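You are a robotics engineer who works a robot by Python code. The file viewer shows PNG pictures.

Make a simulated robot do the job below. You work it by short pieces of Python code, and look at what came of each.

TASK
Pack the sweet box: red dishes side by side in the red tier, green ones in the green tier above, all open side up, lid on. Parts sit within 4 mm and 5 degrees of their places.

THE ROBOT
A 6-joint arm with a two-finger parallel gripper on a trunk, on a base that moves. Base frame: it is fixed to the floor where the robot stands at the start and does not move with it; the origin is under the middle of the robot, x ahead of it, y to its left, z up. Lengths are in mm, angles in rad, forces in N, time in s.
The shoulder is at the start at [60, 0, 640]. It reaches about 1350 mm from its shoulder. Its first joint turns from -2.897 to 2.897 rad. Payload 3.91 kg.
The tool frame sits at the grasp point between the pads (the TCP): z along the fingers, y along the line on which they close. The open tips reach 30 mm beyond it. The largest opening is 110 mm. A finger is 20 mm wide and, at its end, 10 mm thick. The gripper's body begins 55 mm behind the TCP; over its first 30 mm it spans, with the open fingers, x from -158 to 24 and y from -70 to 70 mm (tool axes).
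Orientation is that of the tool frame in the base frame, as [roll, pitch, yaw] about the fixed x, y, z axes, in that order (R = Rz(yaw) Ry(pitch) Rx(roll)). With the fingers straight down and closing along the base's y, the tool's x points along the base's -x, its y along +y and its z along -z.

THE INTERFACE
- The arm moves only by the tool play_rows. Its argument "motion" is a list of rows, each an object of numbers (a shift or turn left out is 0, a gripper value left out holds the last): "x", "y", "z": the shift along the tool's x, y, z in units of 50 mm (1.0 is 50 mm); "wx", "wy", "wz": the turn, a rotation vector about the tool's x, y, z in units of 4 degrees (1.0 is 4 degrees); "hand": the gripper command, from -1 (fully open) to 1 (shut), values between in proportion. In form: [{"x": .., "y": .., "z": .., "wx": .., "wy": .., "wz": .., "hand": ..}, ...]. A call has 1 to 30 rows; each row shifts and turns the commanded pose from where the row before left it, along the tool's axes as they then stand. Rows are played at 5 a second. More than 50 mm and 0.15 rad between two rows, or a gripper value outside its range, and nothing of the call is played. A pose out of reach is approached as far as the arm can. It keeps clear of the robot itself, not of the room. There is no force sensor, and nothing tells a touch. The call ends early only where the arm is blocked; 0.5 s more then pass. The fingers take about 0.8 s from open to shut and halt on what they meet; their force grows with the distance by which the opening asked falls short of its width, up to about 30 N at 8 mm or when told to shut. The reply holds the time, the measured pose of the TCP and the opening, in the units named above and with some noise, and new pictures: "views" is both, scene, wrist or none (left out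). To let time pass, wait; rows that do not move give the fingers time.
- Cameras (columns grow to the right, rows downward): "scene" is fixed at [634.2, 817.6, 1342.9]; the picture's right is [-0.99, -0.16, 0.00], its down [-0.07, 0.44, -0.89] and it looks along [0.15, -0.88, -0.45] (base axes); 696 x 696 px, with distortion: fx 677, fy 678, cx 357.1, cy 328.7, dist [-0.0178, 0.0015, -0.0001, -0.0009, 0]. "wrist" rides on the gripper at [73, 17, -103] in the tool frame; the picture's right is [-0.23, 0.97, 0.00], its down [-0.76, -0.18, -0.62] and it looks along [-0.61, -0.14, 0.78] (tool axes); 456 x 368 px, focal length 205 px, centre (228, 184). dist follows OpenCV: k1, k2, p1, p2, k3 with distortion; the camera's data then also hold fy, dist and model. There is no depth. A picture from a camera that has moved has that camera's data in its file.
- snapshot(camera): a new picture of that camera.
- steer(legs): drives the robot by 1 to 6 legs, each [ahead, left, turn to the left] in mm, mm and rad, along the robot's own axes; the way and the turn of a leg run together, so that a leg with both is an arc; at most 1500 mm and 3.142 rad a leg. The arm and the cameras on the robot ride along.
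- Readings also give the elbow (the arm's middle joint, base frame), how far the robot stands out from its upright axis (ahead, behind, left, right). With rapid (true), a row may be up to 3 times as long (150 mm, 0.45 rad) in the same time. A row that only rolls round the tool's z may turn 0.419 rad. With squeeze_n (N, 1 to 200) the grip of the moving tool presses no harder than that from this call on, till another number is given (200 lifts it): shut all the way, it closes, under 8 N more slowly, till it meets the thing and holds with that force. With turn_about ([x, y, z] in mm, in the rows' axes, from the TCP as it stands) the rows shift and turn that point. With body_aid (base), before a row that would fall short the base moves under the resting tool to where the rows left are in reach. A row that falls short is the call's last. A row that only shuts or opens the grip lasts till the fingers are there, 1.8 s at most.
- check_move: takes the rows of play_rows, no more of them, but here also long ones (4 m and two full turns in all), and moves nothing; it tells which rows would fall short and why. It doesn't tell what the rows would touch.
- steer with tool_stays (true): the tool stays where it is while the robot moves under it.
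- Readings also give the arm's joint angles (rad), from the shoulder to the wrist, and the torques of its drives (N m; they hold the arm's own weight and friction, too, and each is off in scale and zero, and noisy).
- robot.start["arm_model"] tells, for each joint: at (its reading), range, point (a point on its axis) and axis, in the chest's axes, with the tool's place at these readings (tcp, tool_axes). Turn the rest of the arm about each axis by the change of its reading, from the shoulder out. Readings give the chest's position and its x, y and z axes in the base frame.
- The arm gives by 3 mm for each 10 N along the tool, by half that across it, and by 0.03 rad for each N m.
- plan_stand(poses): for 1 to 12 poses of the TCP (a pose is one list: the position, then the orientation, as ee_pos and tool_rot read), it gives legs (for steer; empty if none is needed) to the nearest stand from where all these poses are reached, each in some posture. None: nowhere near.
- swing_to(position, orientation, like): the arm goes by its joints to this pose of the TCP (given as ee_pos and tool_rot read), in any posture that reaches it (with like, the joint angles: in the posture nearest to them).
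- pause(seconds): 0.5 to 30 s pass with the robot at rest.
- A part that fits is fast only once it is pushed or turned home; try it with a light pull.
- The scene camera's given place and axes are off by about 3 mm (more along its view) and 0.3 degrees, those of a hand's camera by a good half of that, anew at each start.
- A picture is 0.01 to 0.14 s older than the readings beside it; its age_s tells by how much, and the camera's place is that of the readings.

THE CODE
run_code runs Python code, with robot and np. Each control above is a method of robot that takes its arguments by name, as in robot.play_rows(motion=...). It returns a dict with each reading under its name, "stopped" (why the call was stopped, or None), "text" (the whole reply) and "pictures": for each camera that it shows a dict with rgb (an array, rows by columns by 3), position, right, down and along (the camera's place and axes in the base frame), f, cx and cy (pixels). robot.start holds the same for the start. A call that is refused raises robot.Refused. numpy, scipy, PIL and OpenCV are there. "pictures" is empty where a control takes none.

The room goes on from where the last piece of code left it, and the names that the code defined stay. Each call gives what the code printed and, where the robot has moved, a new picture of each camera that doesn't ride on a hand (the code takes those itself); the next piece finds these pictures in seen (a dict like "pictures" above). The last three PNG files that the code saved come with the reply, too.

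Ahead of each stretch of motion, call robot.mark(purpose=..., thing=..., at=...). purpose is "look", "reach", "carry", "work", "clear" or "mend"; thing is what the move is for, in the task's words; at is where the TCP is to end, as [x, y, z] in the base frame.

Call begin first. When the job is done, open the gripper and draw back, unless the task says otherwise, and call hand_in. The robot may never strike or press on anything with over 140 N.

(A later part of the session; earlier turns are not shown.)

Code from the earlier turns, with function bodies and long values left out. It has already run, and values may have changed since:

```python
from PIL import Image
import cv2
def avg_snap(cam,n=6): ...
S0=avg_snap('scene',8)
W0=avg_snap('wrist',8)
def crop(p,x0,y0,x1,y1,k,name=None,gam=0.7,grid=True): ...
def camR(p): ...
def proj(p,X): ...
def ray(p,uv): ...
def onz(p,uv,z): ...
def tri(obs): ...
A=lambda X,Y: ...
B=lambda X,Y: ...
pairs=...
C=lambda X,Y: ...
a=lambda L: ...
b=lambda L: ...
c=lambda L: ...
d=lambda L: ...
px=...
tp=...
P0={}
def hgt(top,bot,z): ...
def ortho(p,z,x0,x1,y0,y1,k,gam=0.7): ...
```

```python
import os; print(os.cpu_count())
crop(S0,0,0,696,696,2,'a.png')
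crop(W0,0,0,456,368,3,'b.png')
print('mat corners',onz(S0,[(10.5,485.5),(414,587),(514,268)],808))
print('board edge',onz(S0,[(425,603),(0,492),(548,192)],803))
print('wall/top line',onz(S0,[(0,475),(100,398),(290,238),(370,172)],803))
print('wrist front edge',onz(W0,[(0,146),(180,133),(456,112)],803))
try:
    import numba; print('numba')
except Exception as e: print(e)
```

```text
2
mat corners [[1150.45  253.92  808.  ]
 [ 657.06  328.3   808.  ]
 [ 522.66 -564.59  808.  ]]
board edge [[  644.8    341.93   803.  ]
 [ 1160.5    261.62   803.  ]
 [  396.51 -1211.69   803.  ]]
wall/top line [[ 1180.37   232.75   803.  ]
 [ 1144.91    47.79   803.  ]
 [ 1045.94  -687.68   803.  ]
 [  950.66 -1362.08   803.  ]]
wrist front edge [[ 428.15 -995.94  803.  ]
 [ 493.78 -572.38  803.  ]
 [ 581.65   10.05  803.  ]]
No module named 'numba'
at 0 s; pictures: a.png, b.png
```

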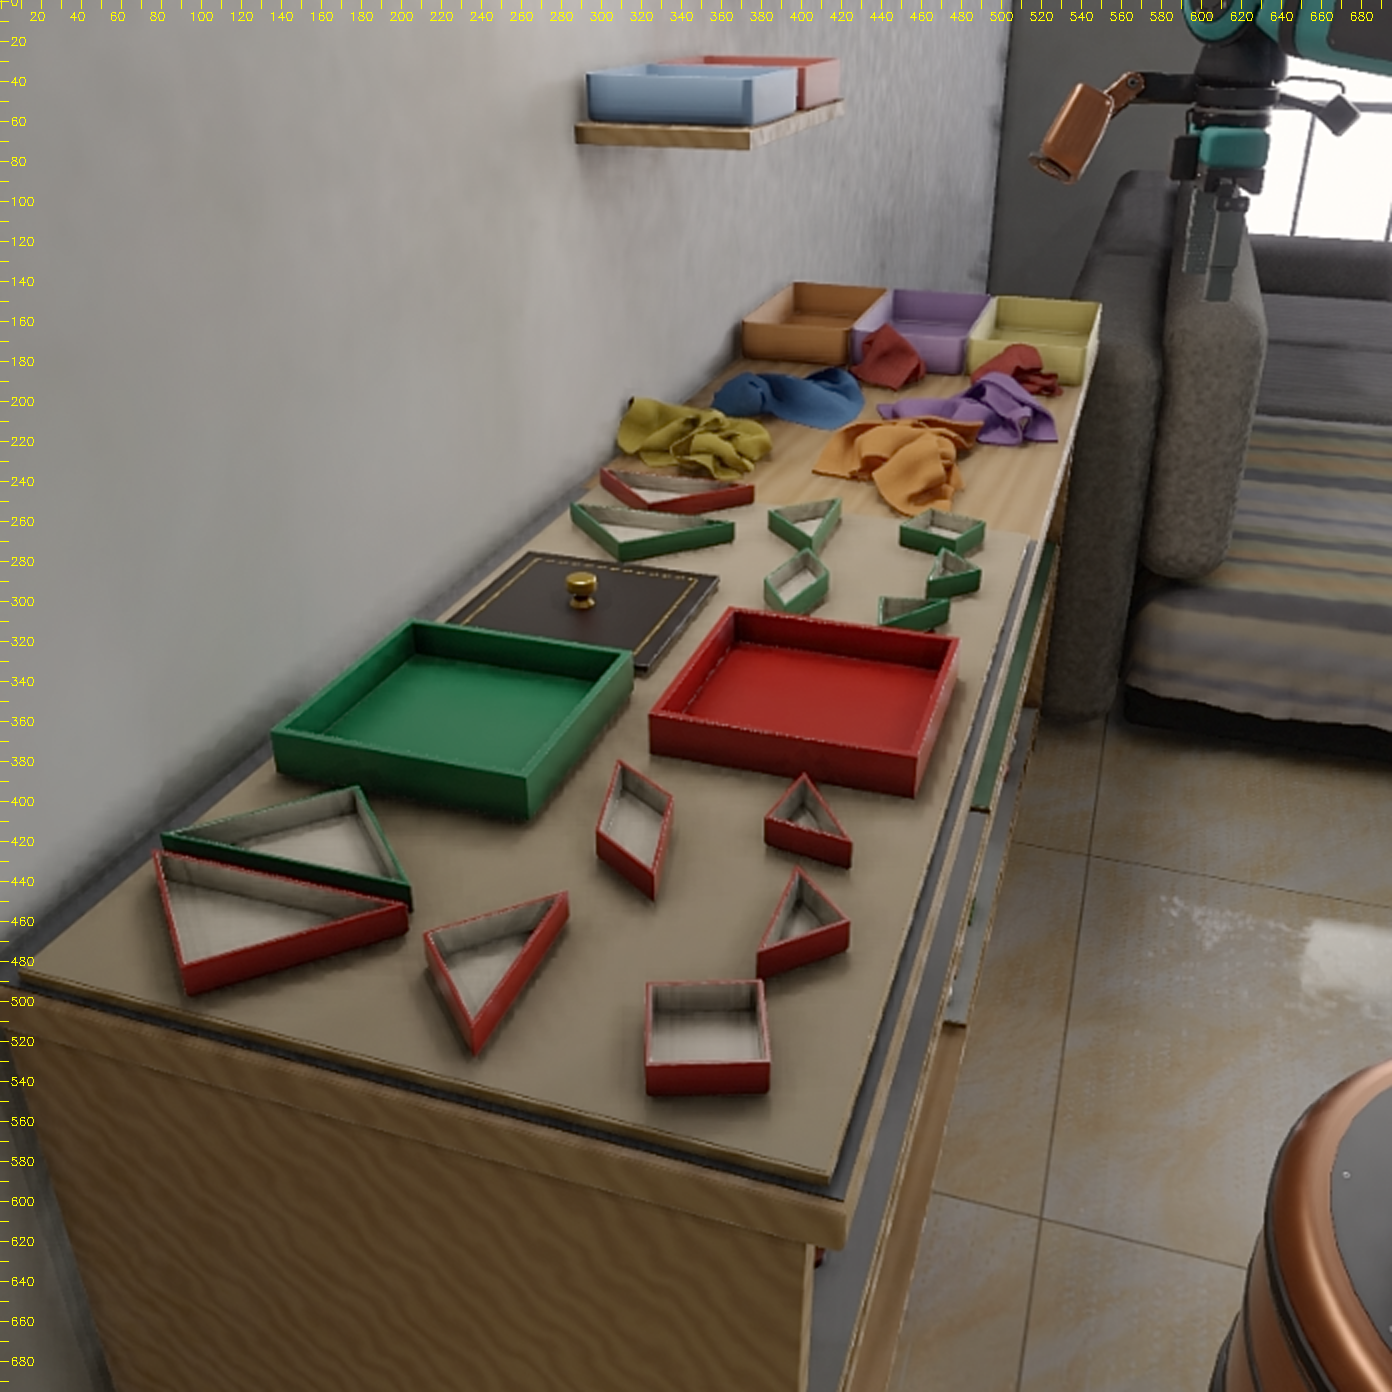

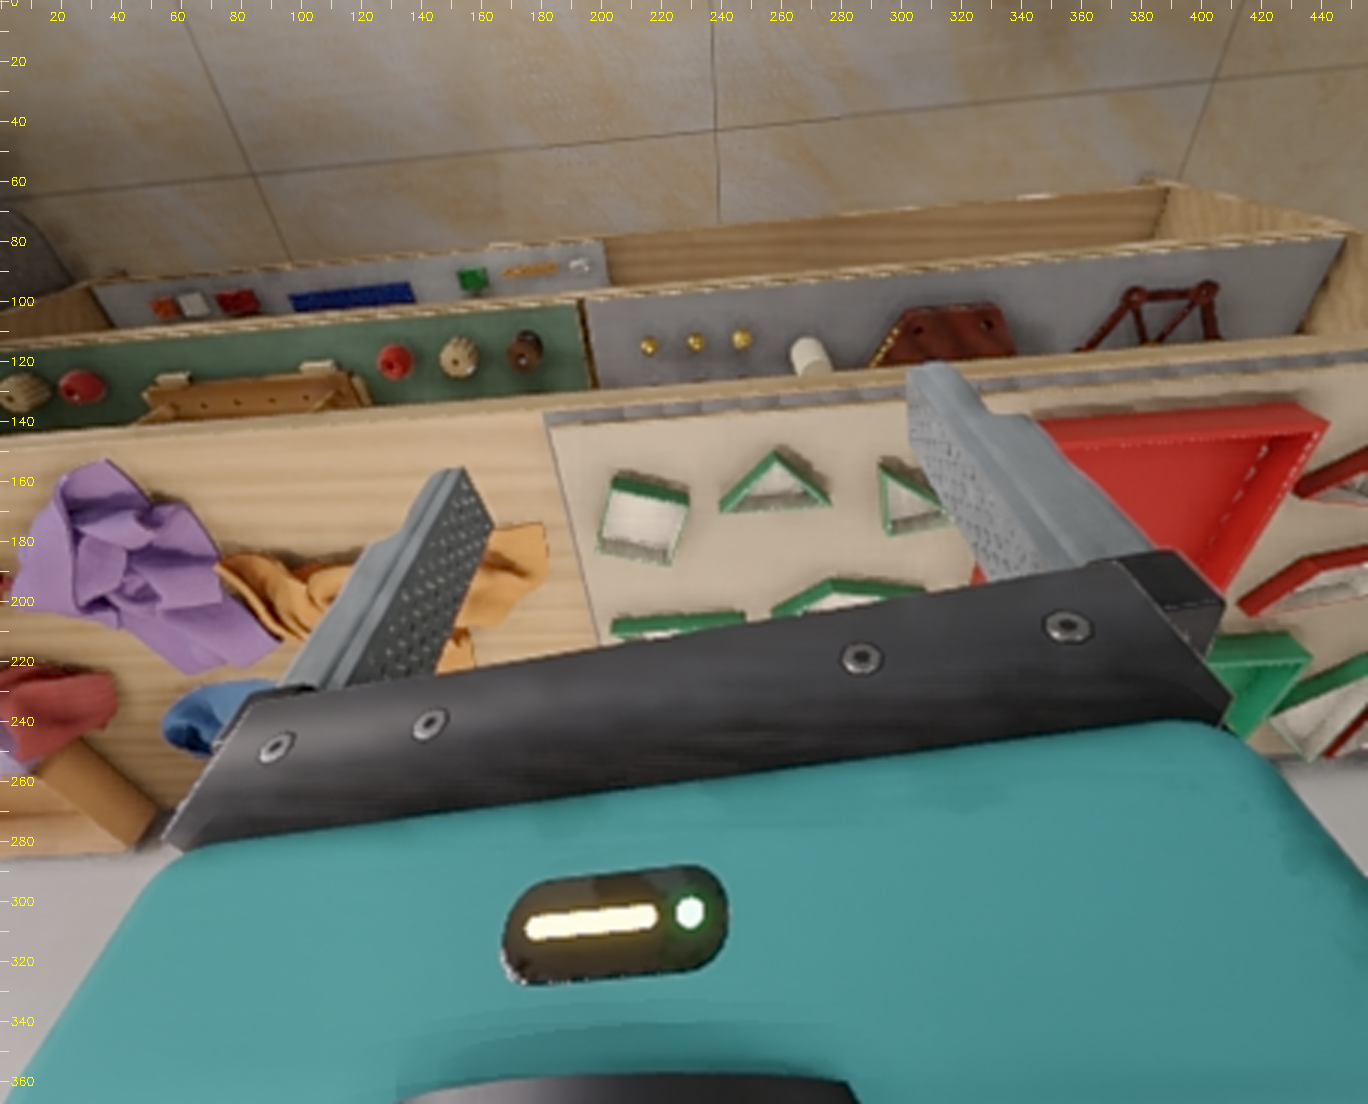

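```python
src=r'''
import numpy as np, cv2, copy
from PIL import Image
from scipy.spatial.transform import Rotation as Rot
from scipy.optimize import least_squares
from scipy.ndimage import map_coordinates, gaussian_filter1d
NOM={'L':[(0,0),(4,0),(2,2)],'M':[(4,4),(2,4),(4,2)],'S':[(2,2),(3,1),(3,3)],'Q':[(2,2),(3,3),(2,4),(1,3)],'P':[(4,0),(4,2),(3,3),(3,1)]}
def inset(P,g):
    P=np.asarray(P,float); e=np.roll(P,-1,0)-P; e/=np.linalg.norm(e,axis=1)[:,None]; n=np.c_[-e[:,1],e[:,0]]; m=np.roll(n,1,0)
    return P+g*(n+m)/(1+(n*m).sum(1))[:,None]
SQ=np.array([(-1,-1),(1,-1),(1,1),(-1,1)],float)
def kind(n): return 'T' if n in('RT','GT') else ('D' if n=='lid' else n[1])
def shape(n,D):
    k=kind(n)
    if k=='T': return SQ*D['To']/2,SQ*D['Ti']/2,D['H']
    if k=='D': return SQ*D['Lo']/2,SQ*D['Lg']/2,D['Lh']
    P=np.array(NOM[k],float); P=(P-P.mean(0))*D['a']/4
    return inset(P,D['g']),inset(P,D['g']+D['t']),D['h']
def mkT(p,R):
    T=np.eye(4); T[:3,:3]=R; T[:3,3]=p; return T
def Rz(a): return Rot.from_euler('z',a).as_matrix()
def T2(x,y,z,yaw): return mkT([x,y,z],Rz(yaw))
def ap(T,X): return np.atleast_2d(X)@T[:3,:3].T+T[:3,3]
def inv(T): return mkT(-T[:3,:3].T@T[:3,3],T[:3,:3].T)
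def dT(v): return mkT(v[:3],Rot.from_rotvec(v[3:6]).as_matrix())
def yawof(T): return np.arctan2(T[1,0],T[0,0])
def wrap(a): return (a+np.pi)%(2*np.pi)-np.pi
def desc(T): return np.r_[T[:3,3],np.degrees(yawof(T)),np.degrees(T[0,2]),np.degrees(T[1,2])].round(2)
def camT(p):
    R=np.array([p['right'],p['down'],p['along']],float); U,_,Vt=np.linalg.svd(R); return mkT(p['position'],(U@Vt).T)
def projT(p,Tc,X):
    c=(np.atleast_2d(X)-Tc[:3,3])@Tc[:3,:3]; zz=np.maximum(c[:,2],1.0); x=c[:,0]/zz; y=c[:,1]/zz
    if p.get('dist') is not None:
        k1,k2,p1,p2,k3=p['dist']; r2=x*x+y*y; d=1+k1*r2+k2*r2*r2+k3*r2**3
        x,y=x*d+2*p1*x*y+p2*(r2+2*x*x), y*d+p1*(r2+2*y*y)+2*p2*x*y
    return np.c_[p['f']*x+p['cx'],p.get('fy',p['f'])*y+p['cy']]
def occluded(C,X,objs,D):
    occ=np.zeros(len(X),bool)
    for n,T in objs.items():
        o,i,h=shape(n,D); Ti=inv(T); c=ap(Ti,C)[0]; x=ap(Ti,X); d=x-c; L=np.linalg.norm(d,axis=1)
        for P in ((o,) if kind(n)=='D' else (o,i)):
            for a,b in zip(P,np.roll(P,-1,0)):
                e=b-a; den=d[:,0]*e[1]-d[:,1]*e[0]; den=np.where(abs(den)<1e-9,1e-9,den); w=a-c[:2]
                t=(w[0]*e[1]-w[1]*e[0])/den; s=(w[0]*d[:,1]-w[1]*d[:,0])/den; z=c[2]+t*d[:,2]
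                occ|=(t>0)&((1-t)*L>0.3)&(s>=0)&(s<=1)&(z>=0)&(z<=h)
        t=(0.5-c[2])/np.where(abs(d[:,2])<1e-9,1e-9,d[:,2]); q=c[:2]+t[:,None]*d[:,:2]; ins=(t>0)&((1-t)*L>1.5)
        for a,b in zip(o,np.roll(o,-1,0)): ins&=((b-a)[0]*(q[:,1]-a[1])-(b-a)[1]*(q[:,0]-a[0]))>0
        occ|=ins
    return occ
def chan(p,col):
    im=np.asarray(p['rgb'],np.float32)
    if col=='r': return 0.5*(im[...,1]+im[...,2])-0.25*im[...,0]
    if col=='g': return im[...,0]-0.3*im[...,1]
    return im.mean(2)
def edge_pts(n,D,ring,i,s):
    o,inn,h=shape(n,D); P=inn if ring in('in','fl') else o
    z={'in':h,'top':h,'bot':0,'fl':D['Tf']}[ring]
    q=P[i]+(P[(i+1)%len(P)]-P[i])*s[:,None]; return np.c_[q,np.full(len(s),z)]
def measure(p,Tc,objs,names,D,R=3.0,mask=None,thr=5.0,rings=None):
    out=[]; H,W=p['rgb'].shape[:2]; C=Tc[:3,3]; ch={c:chan(p,c) for c in 'rgl'}
    for n in names:
        T=objs[n]; o,inn,h=shape(n,D); col='r' if n[0] in 'rR' else ('g' if n[0] in 'gG' else 'l'); cl=ap(inv(T),C)[0]; K=kind(n)
        for i in range(len(o)):
            e=o[(i+1)%len(o)]-o[i]; no=np.array([e[1],-e[0],0])/np.linalg.norm(e)
            facing=(cl[:2]-o[i])@no[:2]>0
            rs=['bot' if facing else 'top']+(['in'] if K!='D' else [])
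            if K=='T' and facing: rs.append('top')
            for ring in rs:
                if rings is not None and not rings(n,ring): continue
                ends=projT(p,Tc,ap(T,edge_pts(n,D,ring,i,np.array([0.,1.])))); L=np.linalg.norm(ends[1]-ends[0])
                if L<10 or L>3000: continue
                s=np.arange(4,L-3.9,2.5)/L
                if len(s)==0: continue
                Xl=edge_pts(n,D,ring,i,s); X=ap(T,Xl); uv=projT(p,Tc,X)
                tg=projT(p,Tc,ap(T,Xl+np.r_[e,0]*1e-3))-uv; tg/=np.linalg.norm(tg,axis=1)[:,None]+1e-12; nn=np.c_[tg[:,1],-tg[:,0]]
                dirn=-no if ring=='in' else no
                dv=projT(p,Tc,ap(T,Xl+dirn*0.2))-uv; sc=(dv*nn).sum(1)/0.2; nn*=np.sign(sc)[:,None]; sc=np.maximum(abs(sc),0.05)
                ok=(uv[:,0]>4)&(uv[:,0]<W-4)&(uv[:,1]>4)&(uv[:,1]<H-4)&(((X-C)@Tc[:3,2])>20)
                ok&=~occluded(C,ap(T,Xl+[0,0,0.05 if ring!='bot' else 0.6]+dirn*0.05),objs,D)
                others={k:v for k,v in objs.items() if k!=n}
                # something nearer just beside the edge spoils it
                ok&=~occluded(C,ap(T,Xl+dirn*(2.0/sc)[:,None]+[0,0,0.6]),objs if ring=='in' else others,D)
                ok&=~occluded(C,ap(T,Xl-dirn*(1.5/sc)[:,None]+[0,0,0.6]),others,D)
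                if mask is not None:
                    ii=np.clip(uv.astype(int),0,[W-1,H-1]); ok&=~mask[ii[:,1],ii[:,0]]
                if not ok.any(): continue
                s,uv,nn,tg=s[ok],uv[ok],nn[ok],tg[ok]
                ts=np.arange(-R-2,R+2.01,0.25)
                lum=(K=='T' and (ring=='in' or (ring=='top' and facing)))
                img=np.asarray(p['rgb'],np.float32)[...,0 if col=='r' else 1] if lum else ch[col]
                pr=0
                for w in(-1,0,1):
                    q=uv[:,None,:]+nn[:,None,:]*ts[None,:,None]+w*tg[:,None,:]-0.5
                    pr=pr+map_coordinates(img,[q[...,1],q[...,0]],order=3,mode='nearest',prefilter=False)/3
                g=np.gradient(pr,0.25,axis=1)
                if lum: g=abs(g)
                gm=np.where(abs(ts)<=R,g*np.exp(-ts**2/(2*(R*1.2)**2)),-1e9); j=gm.argmax(1); ar=np.arange(len(j))
                for _ in range(4):
                    j=np.clip(j,1,len(ts)-2); j=j+(g[ar,j+1]>g[ar,j]).astype(int)-(g[ar,j-1]>g[ar,j]).astype(int)
                j=np.clip(j,1,len(ts)-2)
                y0,y1,y2=g[ar,j-1],g[ar,j],g[ar,j+1]; good=(y1>=y0)&(y1>=y2)&(y1>thr)&(abs(ts[j])<=R)
                dd=ts[j]+0.25*0.5*(y0-y2)/np.minimum(y0-2*y1+y2,-1e-6)
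                if good.any():
                    wt=np.clip(y1[good]/20,0.3,1)*(0.35 if ring=='bot' else (0.5 if lum else 1))
                    out.append(dict(n=n,ring=ring,i=i,s=s[good],m=(uv+nn*dd[:,None])[good],nn=nn[good],w=wt,lum=lum))
    return out
def overlay(p,Tc,objs,D,box=None,k=4,meas=None,name='a.png',gam=0.75,mask=None):
    H,W=p['rgb'].shape[:2]; x0,y0,x1,y1=box or (0,0,W,H)
    im=((np.clip(p['rgb'],0,255)/255.)**gam*255).astype(np.uint8)
    if mask is not None: im=np.where(mask[...,None],im*0.75,im).astype(np.uint8)
    c=np.ascontiguousarray(cv2.resize(im[y0:y1,x0:x1],None,fx=k,fy=k,interpolation=cv2.INTER_CUBIC))
    def dot(uv,col):
        for u in uv:
            x,y=int((u[0]-x0)*k),int((u[1]-y0)*k)
            if 0<=x<c.shape[1] and 0<=y<c.shape[0]: c[y,x]=col
    for n,T in objs.items():
        o,_,h=shape(n,D)
        for ring in('top','in','bot'):
            for i in range(len(o)):
                X=ap(T,edge_pts(n,D,ring,i,np.linspace(0,1,int(np.linalg.norm(o[i]-o[(i+1)%len(o)])*2))))
                X=X[~occluded(Tc[:3,3],X+[0,0,0.6 if ring=='bot' else 0.05],objs,D)&(((X-Tc[:3,3])@Tc[:3,2])>20)]
                if len(X): dot(projT(p,Tc,X),(255,255,0) if ring!='bot' else (255,160,255))
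    for m in meas or []:
        for u in m['m']: cv2.circle(c,(int((u[0]-x0)*k),int((u[1]-y0)*k)),1,(0,200,255),-1)
    if name: Image.fromarray(c).save(name)
    return c
'''
open('tk.py','w').write(src); exec(src)
D=dict(a=194.,g=1.,t=3.,h=22.,To=205.,Ti=193.,H=35.,Tf=6.,Lo=206.,Lg=180.,Lh=5.)
def init_pose(n,X,z):
    o,_,_=shape(n,D); X=np.array(X); e=np.roll(X,-1,0)
    if (X[:,0]*e[:,1]-X[:,1]*e[:,0]).sum()<0: X=X[::-1]
    best=None
    for r in range(len(o)):
        Y=np.roll(X,r,0); a=o-o.mean(0); b=Y-Y.mean(0); th=np.arctan2((a[:,0]*b[:,1]-a[:,1]*b[:,0]).sum(),(a*b).sum())
        R=Rz(th)[:2,:2]; t=Y.mean(0)-R@o.mean(0); err=np.abs(o@R.T+t-Y).mean()+1e-3*abs(th)
        if best is None or err<best[0]: best=(err,T2(*t,z,th))
    return best
OB={}
for n in px: e,OB[n]=init_pose(n,P0[n],808); print(n,round(e,2),desc(OB[n]))
OB['RT']=init_pose('RT',P0['RT'],809)[1]; OB['GT']=init_pose('GT',onz(S0,tp['GT'],848)[:,:2],813)[1]
print(desc(OB['RT']),desc(OB['GT']))
ms=measure(S0,camT(S0),OB,list(OB),D,R=2.5)
overlay(S0,camT(S0),OB,D,(60,220,510,560),3,ms,'a.png');
```

```text
gL1 0.15 [1024.5   117.23  808.    171.54    0.      0.  ]
rL1 0.69 [1029.25  196.59  808.     -8.81    0.     -0.  ]
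rM 0.77 [868.29 211.33 808.   -53.3    0.    -0.  ]
rP 0.74 [814.23  57.54 808.     3.49   0.     0.  ]
rS1 0.65 [ 698.81   34.65  808.   -153.36    0.     -0.  ]
rS2 0.2 [690.52 147.15 808.    -8.51   0.    -0.  ]
rQ 0.16 [731.77 252.75 808.   -33.5    0.    -0.  ]
rL2 1.42 [ 920.91 -597.8   808.     -9.34    0.     -0.  ]
gL2 0.74 [ 926.28 -481.01  808.     -9.41    0.     -0.  ]
gM 1.04 [ 755.78 -530.1   808.    -54.09    0.     -0.  ]
gP 1.58 [ 749.82 -369.9   808.    -20.75    0.     -0.  ]
gQ 1.48 [ 613.53 -529.4   808.     16.56    0.      0.  ]
gS1 0.28 [ 605.04 -416.55  808.     -8.94    0.     -0.  ]
gS2 0.48 [ 647.28 -311.42  808.    138.57    0.      0.  ]
[ 712.33 -141.45  809.     -8.45    0.     -0.  ] [977.85 -63.3  813.    -8.59   0.    -0.  ]
at 0 s; pictures: a.png
```

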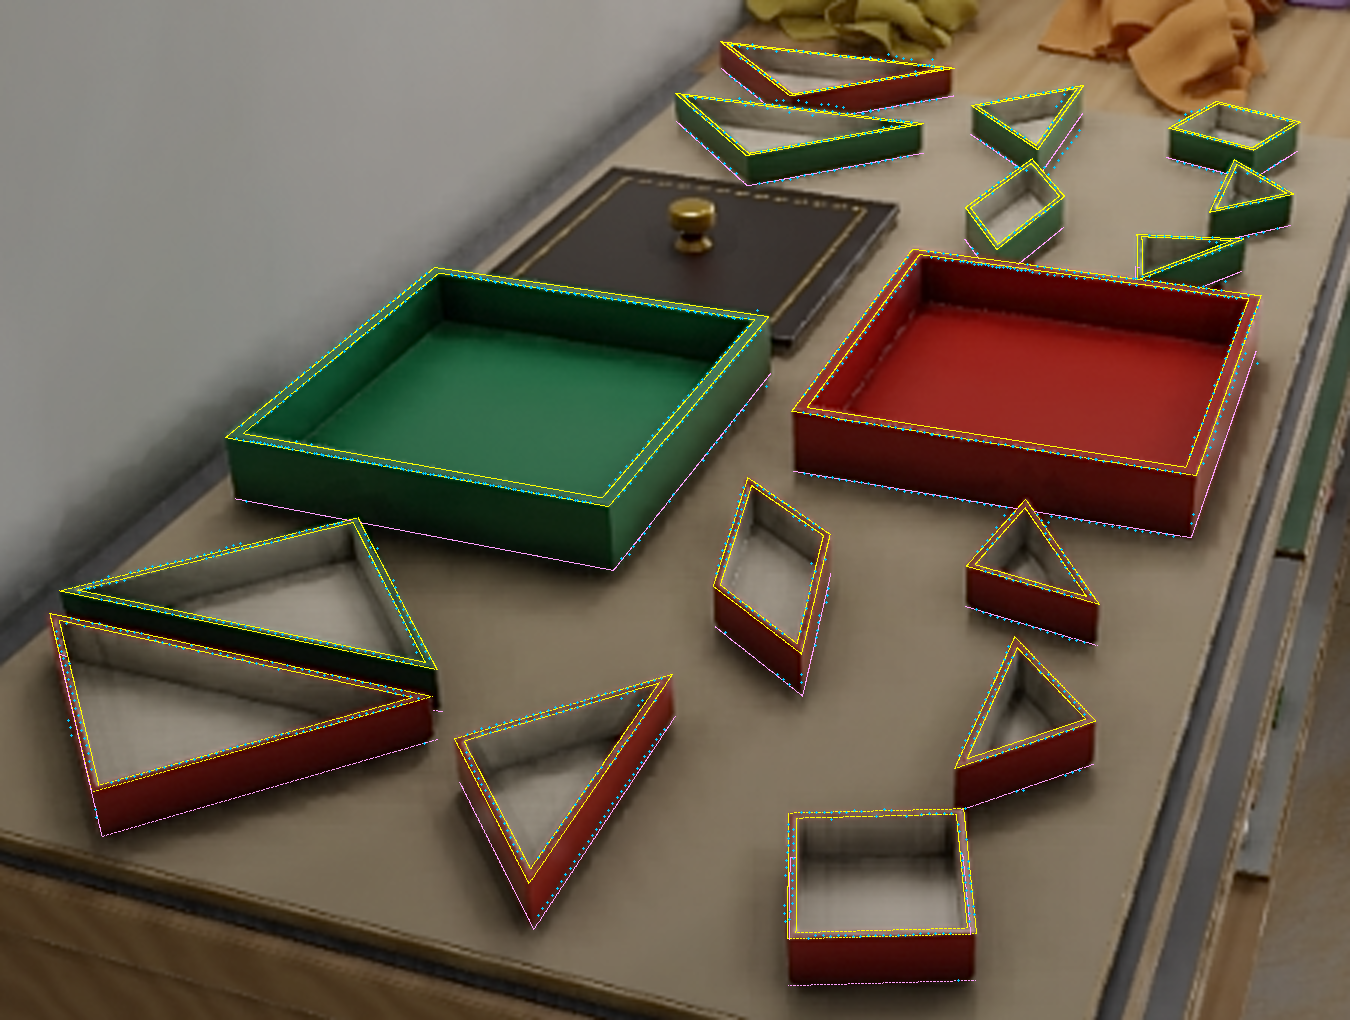

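```python
import itertools
SLOT={'L1':('L',[(0,0),(4,0),(2,2)]),'L2':('L',[(0,4),(0,0),(2,2)]),'M':('M',NOM['M']),'P':('P',NOM['P']),'Sa':('S',[(1,3),(2,4),(0,4)]),'Sb':('S',NOM['S']),'Q':('Q',NOM['Q'])}
def slotT(sl,k,sym,D):
    K,V=SLOT[sl]; V=np.array(V,float); N=np.array(NOM[K],float)
    V=np.roll(V,-sym,0); a=N-N.mean(0); b=V-V.mean(0); th=np.arctan2((a[:,0]*b[:,1]-a[:,1]*b[:,0]).sum(),(a*b).sum())
    assert np.abs(a@Rz(th)[:2,:2].T-b).max()<1e-6,(sl,sym)
    c=(V.mean(0)-2)*D['a']/4
    return T2(0,0,0,k*np.pi/2)@T2(c[0],c[1],D['Tf'],th)
def grip_local(n,e,D):
    o,i,h=shape(n,D); m=(o+i)/2; a,b=m[e],m[(e+1)%len(m)]; d=(b-a)/np.linalg.norm(b-a); s=(0-a)@d
    return a+d*s,np.arctan2(d[1],d[0])
WN=np.array([np.cos(np.radians(-8.6)),np.sin(np.radians(-8.6))]); WD=WN@[1145,48]
HAND=np.array([(-158,25),(-158,-25),(100,45),(100,-15),(24,70),(24,-70),(-40,70),(-40,-70)],float)
def wall_clear(p,psi):
    q=(HAND*[-1,1])@Rz(psi)[:2,:2].T+p[:2]; return WD-(q@WN).max()
def options(n,sl,k,first):
    K=kind(n); res=[]
    for sym in {'Q':[0,1,2,3],'P':[0,2]}.get(K,[0]):
        Ts=OB['RT']@slotT(sl,k,sym,D)
        es={'L1':[1,2] if first else [1],'L2':[1,2] if first else [2],'M':[1],'P':[(3-1-sym)%4],'Sa':[0],'Sb':[2],'Q':[0,1,2,3]}[sl]
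        for e in es:
            g,al=grip_local(n,e,D)
            for fl in(0,1):
                p0=ap(OB[n],[*g,0])[0]; p1=ap(Ts,[*g,0])[0]
                a0=wrap(yawof(OB[n])+al+fl*np.pi); a1=wrap(yawof(Ts)+al+fl*np.pi)
                if max(abs(a0-np.arctan2(p0[1],p0[0]-60)),abs(a1-np.arctan2(p1[1],p1[0]-60)))>2.6: continue
                if wall_clear(p0,a0)<35: continue
                res.append(dict(n=n,sl=sl,sym=sym,e=e,fl=fl,p0=p0,p1=p1,a0=a0,a1=a1,wc=wall_clear(p0,a0)))
    return res
def leg(pa,aa,pb,ab): 
    r=abs(aa-ab); return max(np.linalg.norm(pa[:2]-pb[:2])/45+3,r/0.14)+r*2
def plan(c,start):
    out=[]
    for k in range(4):
      for Ls in itertools.permutations([c+'L1',c+'L2']):
       for sls in itertools.permutations(['L1','L2']):
        for Ss in itertools.permutations([c+'S1',c+'S2']):
         for mid in (['P','Sa','Sb'],['Sa','P','Sb'],['P','Sb','Sa']):
            nm={'P':c+'P','Sa':Ss[0],'Sb':Ss[1]}
            seq=[(Ls[0],sls[0]),(Ls[1],sls[1]),(c+'M','M')]+[(nm[m],m) for m in mid]+[(c+'Q','Q')]
            st=[(0,start[0],start[1],[])]
            for j,(n,sl) in enumerate(seq):
                ns=[]
                for o in options(n,sl,k,j==0):
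                    b=min(((s[0]+leg(s[1],s[2],o['p0'],o['a0']),s[3]) for s in st),key=lambda t:t[0])
                    ns.append((b[0]+leg(o['p0'],o['a0'],o['p1'],o['a1']),o['p1'],o['a1'],b[1]+[o]))
                st=ns
                if not st: break
            if st: b=min(st,key=lambda t:t[0]); out.append((b[0],k,b[3]))
    out.sort(key=lambda t:t[0]); return out
def showplan(P):
    print('cost %.1f k %d'%P[:2])
    for o in P[2]: print('  ',o['n'],o['sl'],'sym',o['sym'],'e',o['e'],'fl',o['fl'],o['p0'][:2].round(),round(np.degrees(o['a0'])),'->',o['p1'][:2].round(),round(np.degrees(o['a1'])),'wall',round(o['wc']))
PR=plan('r',(np.array([399.,-439,0]),0.))
for k in range(4): showplan([p for p in PR if p[1]==k][0])
def Rt(psi): return Rz(psi)@np.diag([-1.,1,-1])
def rpy(R): return Rot.from_matrix(R).as_euler('xyz').tolist()
print(robot.plan_stand(poses=[[894,-560,910]+rpy(Rt(np.radians(-144))),[894,-560,840]+rpy(Rt(np.radians(36))),[1002,232,920]+rpy(Rt(np.radians(36)))]))
```

```text
cost 203.4 k 0
   rL2 L1 sym 0 e 2 fl 0 [ 896. -563.] -144 -> [ 677. -171.] -143 wall 52
   rL1 L2 sym 0 e 2 fl 1 [1004.  231.] 36 -> [ 683. -106.] -53 wall 37
   rM M sym 0 e 1 fl 0 [848. 214.] -98 -> [769. -99.] -53 wall 248
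   rP P sym 0 e 2 fl 0 [793.  56.] -87 -> [ 759. -173.] -98 wall 273
   rS1 Sb sym 0 e 2 fl 1 [718.  28.] -108 -> [ 732. -130.] 37 wall 346
   rS2 Sa sym 0 e 0 fl 0 [674. 135.] -54 -> [688. -71.] 37 wall 349
   rQ Q sym 0 e 0 fl 0 [738. 222.] 12 -> [ 738. -119.] 37 wall 271
cost 203.2 k 1
   rL2 L1 sym 0 e 2 fl 0 [ 896. -563.] -144 -> [ 742. -177.] -53 wall 52
   rL1 L2 sym 0 e 2 fl 1 [1004.  231.] 36 -> [ 677. -171.] 37 wall 37
   rM M sym 0 e 1 fl 0 [848. 214.] -98 -> [670. -84.] 37 wall 248
   rS1 Sa sym 0 e 0 fl 1 [705.  54.] -18 -> [ 642. -165.] -53 wall 276
   rP P sym 0 e 2 fl 0 [793.  56.] -87 -> [744. -95.] -8 wall 273
   rS2 Sb sym 0 e 2 fl 1 [678. 164.] 36 -> [ 701. -122.] 127 wall 349
   rQ Q sym 3 e 1 fl 0 [763. 259.] 102 -> [ 690. -115.] 127 wall 335
cost 204.0 k 2
   rL2 L1 sym 0 e 2 fl 0 [ 896. -563.] -144 -> [ 748. -112.] 37 wall 52
   rL1 L2 sym 0 e 2 fl 1 [1004.  231.] 36 -> [ 742. -177.] 127 wall 37
   rM M sym 0 e 1 fl 1 [848. 214.] 82 -> [ 655. -184.] -53 wall 248
   rS2 Sa sym 0 e 0 fl 0 [674. 135.] -54 -> [ 736. -212.] -143 wall 349
   rP P sym 2 e 0 fl 1 [836.  59.] -87 -> [ 665. -110.] -98 wall 230
   rS1 Sb sym 0 e 2 fl 1 [718.  28.] -108 -> [ 692. -153.] -143 wall 346
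   rQ Q sym 2 e 1 fl 1 [763. 259.] -78 -> [ 731. -170.] -53 wall 330
cost 204.7 k 3
   rL1 L1 sym 0 e 2 fl 1 [1004.  231.] 36 -> [ 683. -106.] -53 wall 37
   rL2 L2 sym 0 e 2 fl 0 [ 896. -563.] -144 -> [ 748. -112.] 37 wall 52
   rM M sym 0 e 1 fl 1 [848. 214.] 82 -> [ 755. -199.] 37 wall 248
   rP P sym 0 e 2 fl 1 [793.  56.] 93 -> [ 681. -188.] -8 wall 276
   rS2 Sa sym 0 e 0 fl 0 [674. 135.] -54 -> [ 783. -117.] -53 wall 349
   rS1 Sb sym 0 e 2 fl 1 [718.  28.] -108 -> [ 724. -161.] -53 wall 346
   rQ Q sym 1 e 1 fl 1 [763. 259.] -78 -> [ 786. -130.] -53 wall 330
{'stopped': None, 'text': 'legs: [[225.0, -75.0, 0.0]]', 'legs': [[225.0, -75.0, 0.0]], 'pictures': {}}
at 0 s; pictures: scene
```

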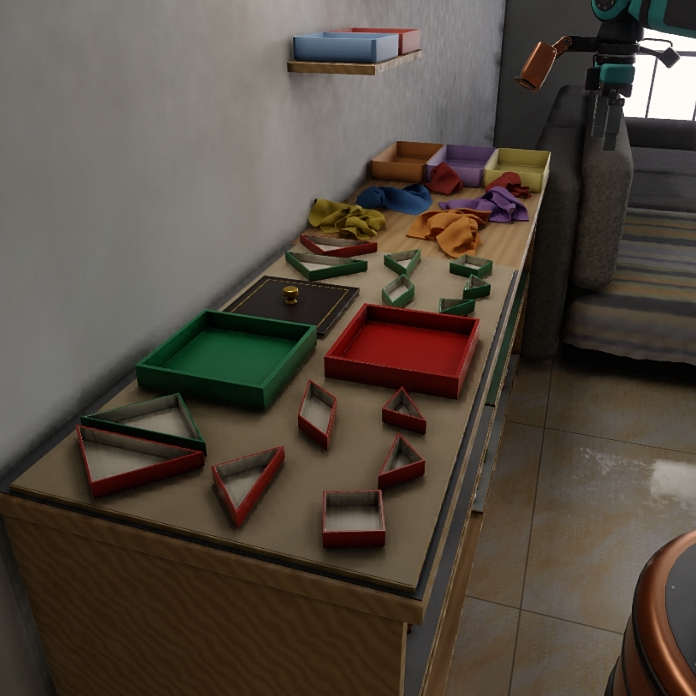

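```python
src2=r'''
def toolT(r): return mkT(r['ee_pos'],Rot.from_euler('xyz',r['tool_rot']).as_matrix())
def TT(x,y,z,psi): return mkT([x,y,z],Rt(psi))
def psiof(T): return np.arctan2(-T[1,0],-T[0,0])
def hand_of(w): return float(np.clip(1-2*w/110.,-1,1))
def row_between(A,B,w=None):
    d=inv(A)@B; rv=Rot.from_matrix(d[:3,:3]).as_rotvec()/np.radians(4); t=d[:3,3]/50
    r=dict(x=float(t[0]),y=float(t[1]),z=float(t[2]),wx=float(rv[0]),wy=float(rv[1]),wz=float(rv[2]))
    if w is not None: r['hand']=hand_of(w)
    return r
def tilt_of(T): return Rot.from_matrix(T[:3,:3]@Rt(psiof(T)).T).as_rotvec()
def pose_vec(T): return np.r_[T[:3,3],psiof(T),tilt_of(T)]
def vec_pose(v): return mkT(v[:3],Rot.from_rotvec(v[4:7]).as_matrix()@Rt(v[3]))
def path(start,wps,vmax=45.,wmax=0.14,acc=14.,blend=30.,v0=8.,v1=5.):
    """poses, one a row, along way points with rounded corners and eased ends"""
    V=[pose_vec(start)]+[pose_vec(w) for w in wps]; V=np.array(V); sc=np.array([1,1,1]+[vmax/wmax]*4)
    nrm=lambda d:np.maximum(np.linalg.norm((d*sc)[...,:3],axis=-1),np.linalg.norm((d*sc)[...,3:],axis=-1))
    pts=[V[0]]
    for i in range(1,len(V)-1):
        a,b=V[i-1]-V[i],V[i+1]-V[i]; la,lb=nrm(a),nrm(b)
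        if la<1e-6 or lb<1e-6: continue
        pa=V[i]+a*min(blend/la,0.5); pb=V[i]+b*min(blend/lb,0.5)
        for t in np.linspace(0,1,12): pts.append((1-t)**2*pa+2*t*(1-t)*V[i]+t*t*pb)
    pts.append(V[-1]); pts=np.array(pts); s=np.r_[0,np.cumsum(nrm(np.diff(pts,axis=0))+1e-9)]; L=s[-1]
    for n in range(1,200):
        k=np.arange(n); v=np.minimum(vmax,np.minimum(v0+acc*k,v1+acc*(n-1-k)))
        if v.sum()>=L: break
    ss=np.cumsum(v)*L/v.sum()
    return [vec_pose(np.array([np.interp(q,s,pts[:,j]) for j in range(7)])) for q in ss]
def rows_of(start,poses,ws=None):
    rows=[];A=start
    for i,B in enumerate(poses):
        rows.append(row_between(A,B,None if ws is None else ws[i])); A=B
    return rows
'''
open('mo.py','w').write(src2); exec(src2)
CMD=toolT(robot.start); print(pose_vec(CMD))
for wps in ([TT(896,-563,930,np.radians(-144)),TT(896,-563,843,np.radians(-144))],[TT(1004,231,930,np.radians(36)),TT(1004,231,843,np.radians(36))],[TT(1004,231,930,np.radians(-144)),TT(1004,231,843,np.radians(-144))]):
    rows=rows_of(CMD,wps); print(robot.check_move(motion=rows)['text'])
```

```text
[ 399.5 -439.3 1132.6    0.     0.     0.    -0. ]
every row is in reach
every row is in reach
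every row is in reach
at 0 s; pictures: scene
```

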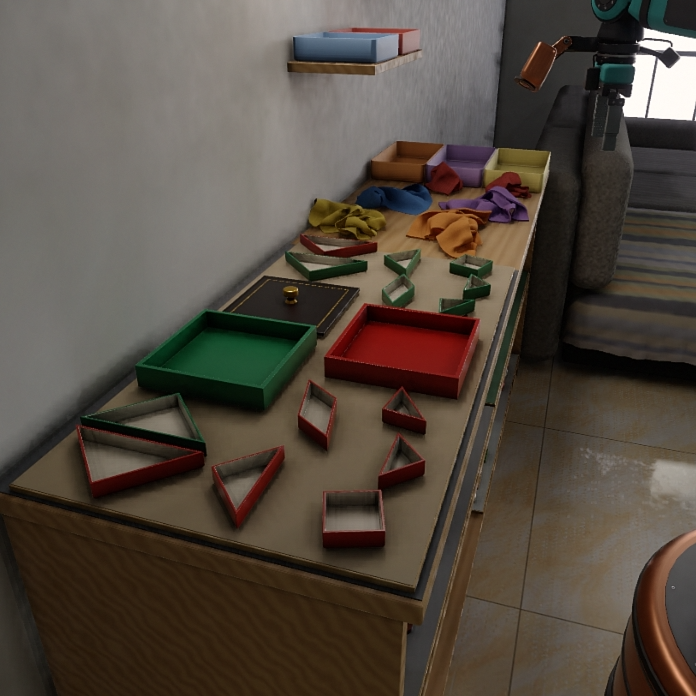

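```python
src3=r'''
LOG=[]; PICS=[]
def play(poses,ws=None,**kw):
    global CMD,LAST,WID
    rows=rows_of(CMD,poses,ws)
    for i in range(0,len(rows),30):
        r=robot.play_rows(motion=rows[i:i+30],**kw); LAST=r
        if r['stopped']:
            print('STOPPED',r['stopped'],r['text']); CMD=toolT(r); return r
    CMD=poses[-1]
    if ws is not None:
        for w in ws:
            if w is not None: WID=w
    Tm=toolT(r); e=pose_vec(Tm)-pose_vec(CMD); e[3]=wrap(e[3])
    LOG.append(dict(cmd=CMD.copy(),meas=Tm,r={k:v for k,v in r.items() if k!='pictures'}))
    print('t',r['t'],'rows',len(rows),'pos',r['ee_pos'],'psi %.2f'%np.degrees(psiof(Tm)),'err',e[:3].round(2),np.degrees(e[3:6]).round(2),'w',r['width'],'tq',r['joint torques'])
    return r
def go(wps,w=None,wspan=(0,1),**kw):
    ps=path(CMD,wps,**kw); ws=None
    if w is not None:
        f=np.clip(((np.arange(len(ps))+1)/len(ps)-wspan[0])/(wspan[1]-wspan[0]),0,1); ws=list(WID+(w-WID)*f)
    return play(ps,ws)
def look(n=6,held=None,tag=''):
    p=avg_snap('wrist',n); p['cmd']=CMD.copy(); p['meas']=toolT(LAST); p['width']=LAST['width']; p['held']=held; p['tag']=tag
    p['objs']={k:v.copy() for k,v in OB.items()}; PICS.append(p); return p
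'''
open('mo2.py','w').write(src3); exec(src3)
WID=110.; LAST=robot.start
W0.update(cmd=CMD.copy(),meas=CMD.copy(),width=110.,held=None,tag='start',objs=dict(OB)); PICS.append(W0)
robot.mark(purpose='reach',thing='large red dish',at=[896,-563,845])
go([TT(880,-559,935,np.radians(-144)),TT(896,-563,895,np.radians(-144))],w=22)
p=look(tag='hover rL2'); print(LAST['text']); print(p['position'],p['sd'])
print((inv(p['meas'])@camT(p)).round(4), (inv(W0['meas'])@camT(W0)).round(4))
overlay(p,camT(p),OB,D,(0,0,456,270),3,None,'a.png');
```

```text
t 5.8 rows 22 pos [895.1, -563.2, 896.4] psi -144.08 err [-0.9 -0.2  1.4] [-0.08 -0.14  0.04] w 22.1 tq [0.16, -47.89, 1.07, -25.37, 0.17, 0.0, -0.06]
t: 5.8
ee_pos: [895.1, -563.2, 896.4]
tool_rot: [3.14, 0.002, 0.627]
width: 22.1
joint angles: [0.592, 0.806, 0.0, 0.681, -0.002, 1.648, 1.922]
joint torques: [0.16, -47.89, 1.07, -25.37, 0.17, 0.0, -0.06]
elbow: [441.0, -255.1, 1018.5]
joints allow a turn about the tool's z of: [1.047, -4.887]
robot x, y, heading: [-3.1, -1.8, 0.001]
stands out: [991.0, 304.0, 305.0, 698.0]
chest position: [63.7, -1.1, 640.2]
chest axes: [[1.0, 0.0, -0.0054], [0.0, 1.0, 0.003], [0.0054, -0.003, 1.0]]
[ 965.3 -534.  1001.3] 2.3987317085266113
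[[  -0.23   -0.76   -0.61   73.77]
 [   0.97   -0.18   -0.14   17.71]
 [  -0.     -0.62    0.78 -105.02]
 [   0.      0.      0.      1.  ]] [[  -0.23   -0.76   -0.61   72.89]
 [   0.97   -0.18   -0.14   17.3 ]
 [   0.     -0.62    0.78 -102.62]
 [   0.      0.      0.      1.  ]]
at 6 s; pictures: scene, a.png
```

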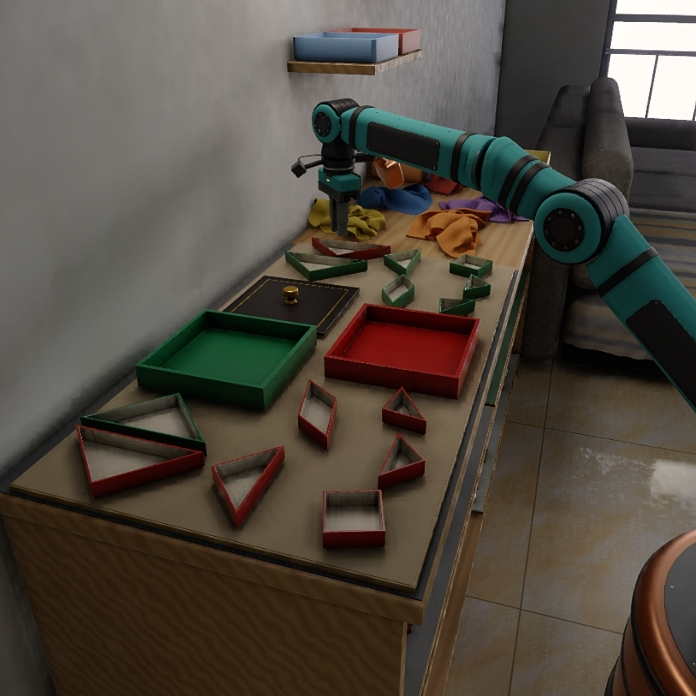

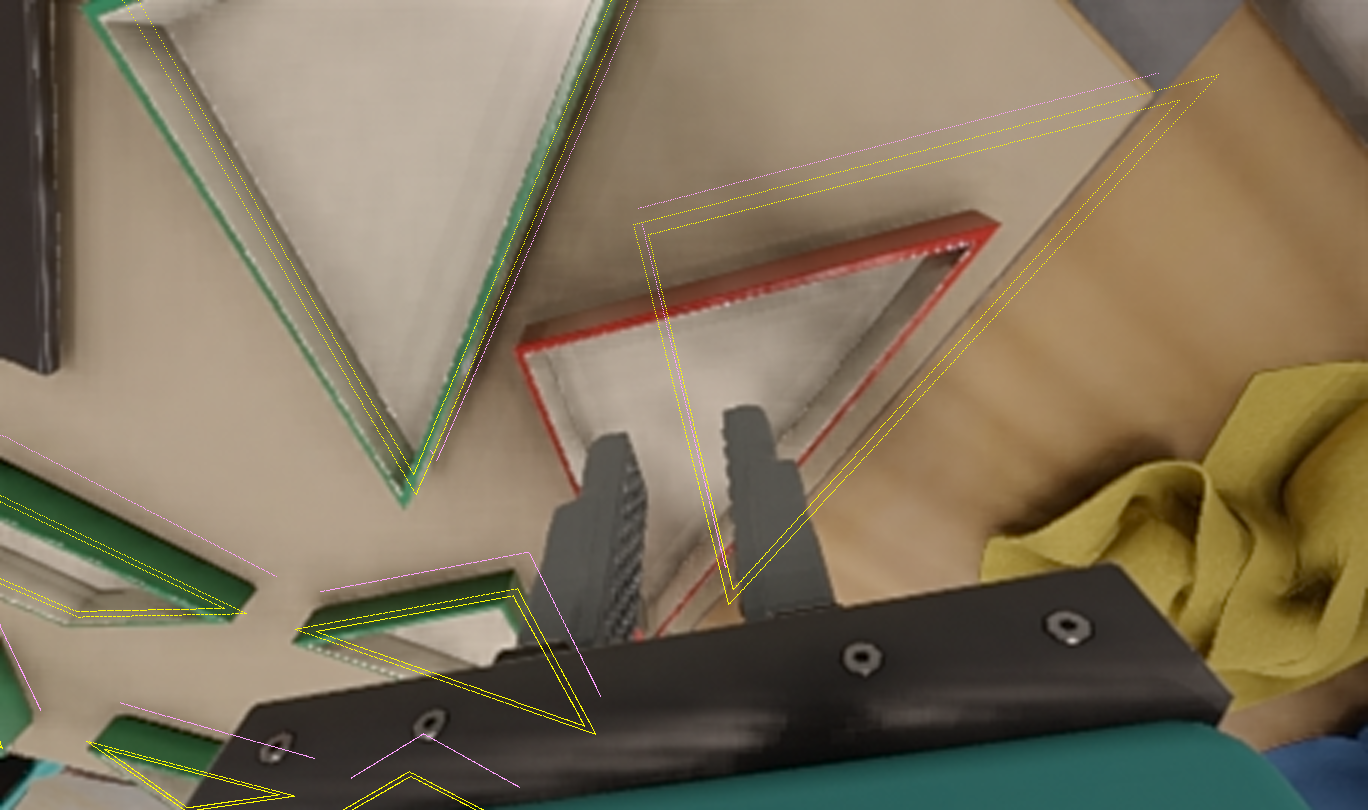

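```python
S1=avg_snap('scene',6)
c0=crop(S0,270,190,510,310,5);c1=crop(S1,270,190,510,310,5)
Image.fromarray(np.vstack([c0,c1])).save('a.png')
Image.fromarray(np.clip(np.abs(S1['rgb']-S0['rgb'])*4,0,255).astype(np.uint8)).resize((1392,1392)).save('b.png')
for i in range(4):
    r=robot.snapshot(camera='wrist'); print(r['pictures']['wrist']['position'],r['pictures']['wrist']['along'].tolist())
```

```text
[ 965.3 -534.  1001.3] [-0.5734, -0.2447, -0.782]
[ 965.3 -534.  1001.3] [-0.5734, -0.2447, -0.782]
[ 965.3 -534.  1001.3] [-0.5734, -0.2447, -0.782]
[ 965.3 -534.  1001.3] [-0.5734, -0.2447, -0.782]
at 6 s; pictures: a.png, b.png
```

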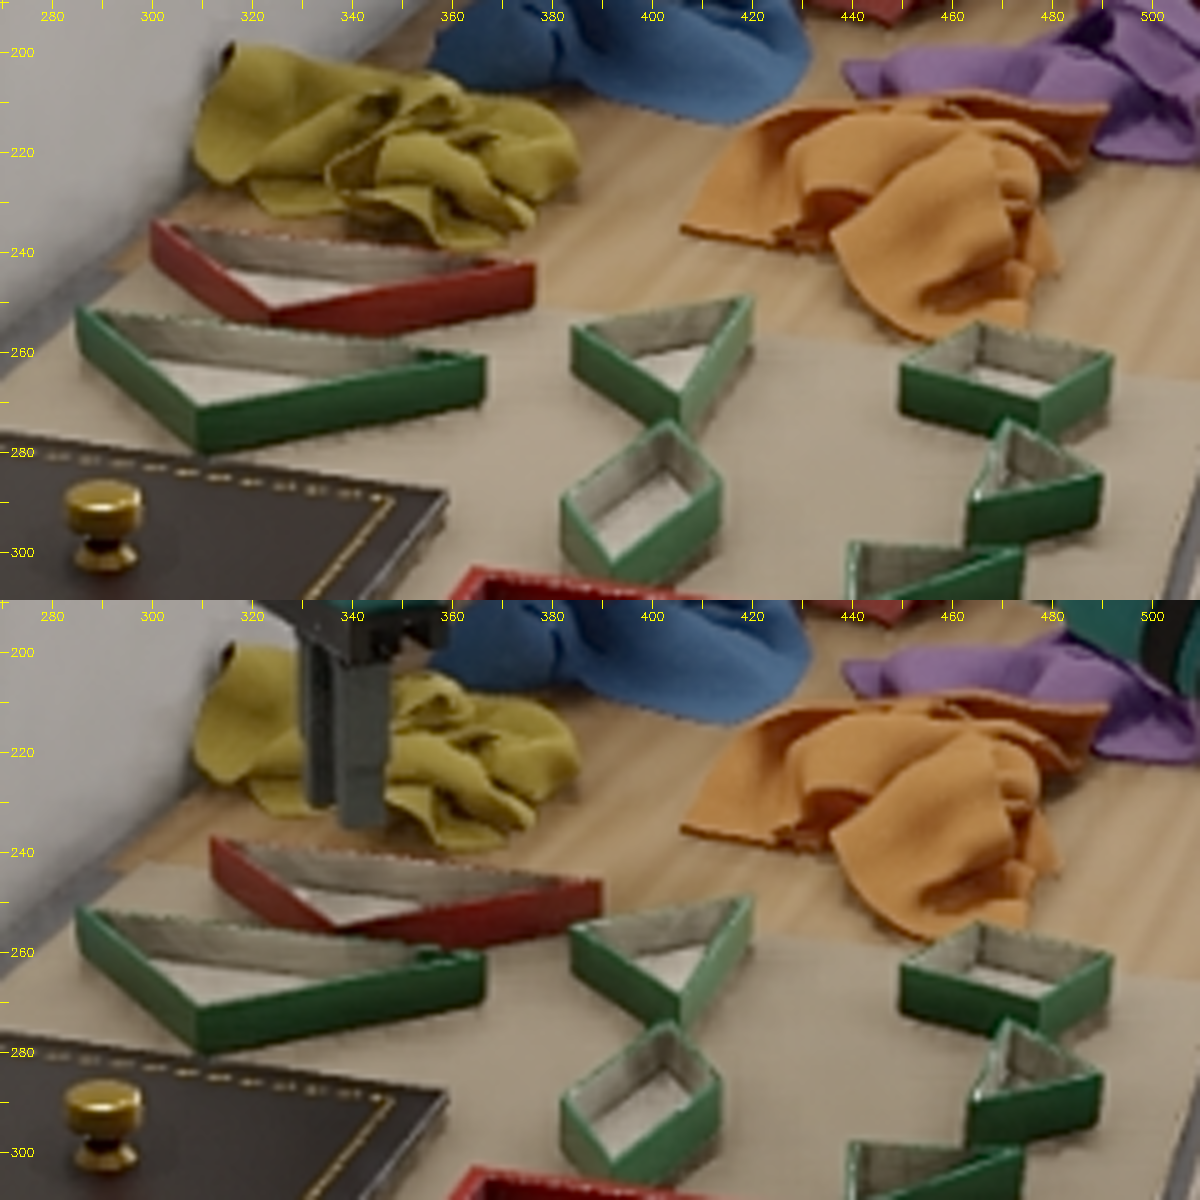

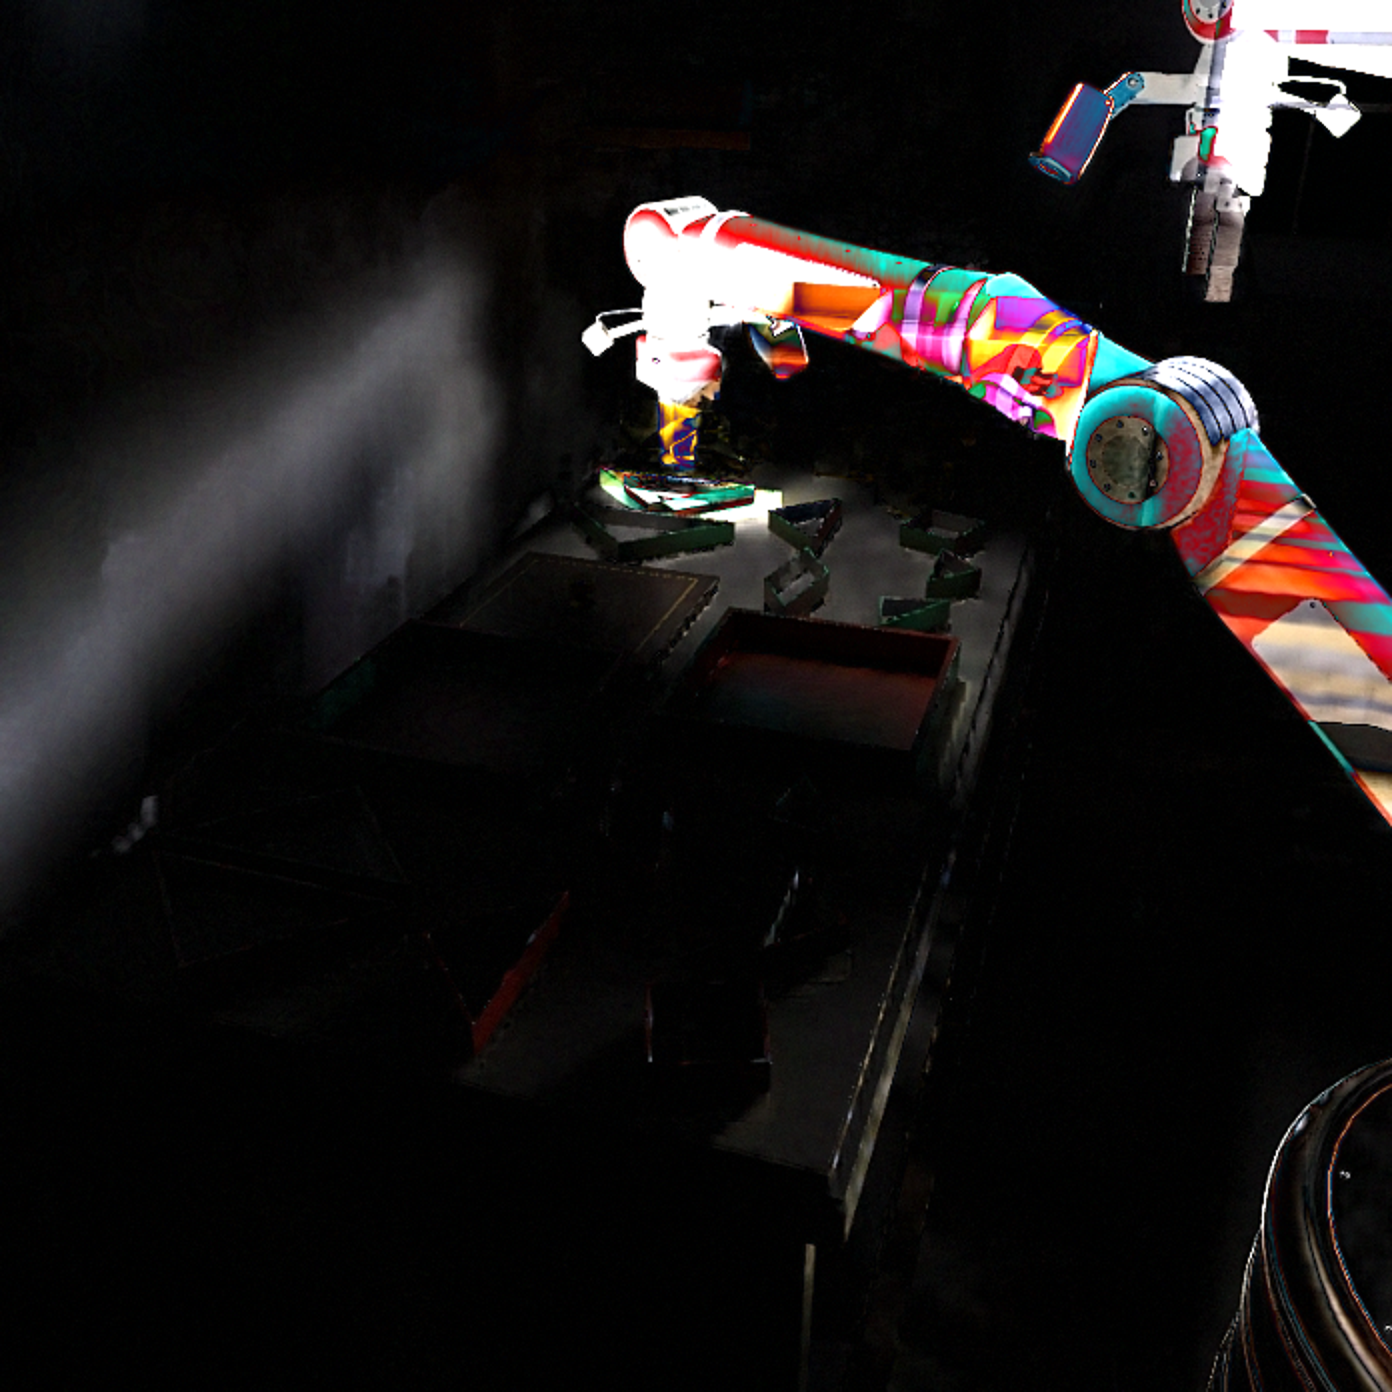

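```python
r=robot.pause(seconds=0.5); print(r['text']); LAST=r
p2=look(tag='hover rL2 b'); print(p2['position']); print((inv(p2['meas'])@camT(p2)).round(4).tolist()); print((inv(W0['meas'])@camT(W0)).round(4).tolist())
print(np.abs(p2['rgb']-p['rgb']).mean())
crop(p2,150,50,350,230,7,'a.png');
```

```text
t: 6.3
ee_pos: [895.4, -563.6, 896.0]
tool_rot: [3.14, 0.002, 0.627]
width: 22.1
joint angles: [0.592, 0.806, 0.0, 0.679, -0.002, 1.648, 1.922]
joint torques: [-0.21, -48.78, 0.84, -25.48, 0.16, -0.07, -0.05]
elbow: [441.0, -256.6, 1014.7]
robot x, y, heading: [-3.1, -1.8, 0.001]
stands out: [992.0, 304.0, 305.0, 698.0]
chest position: [63.7, -1.2, 640.2]
chest axes: [[1.0, 0.0, -0.0055], [0.0, 1.0, 0.0031], [0.0055, -0.0031, 1.0]]
[ 965.6 -534.4 1000.9]
[[-0.2261, -0.7623, -0.6064, 73.7696], [0.9741, -0.1777, -0.1398, 17.709], [-0.0012, -0.6223, 0.7828, -105.0197], [0.0, 0.0, 0.0, 1.0]]
[[-0.2287, -0.7619, -0.606, 72.8925], [0.9735, -0.1782, -0.1433, 17.304], [0.0012, -0.6227, 0.7825, -102.6169], [0.0, 0.0, 0.0, 1.0]]
1.7771702
at 6 s; pictures: scene, a.png
```

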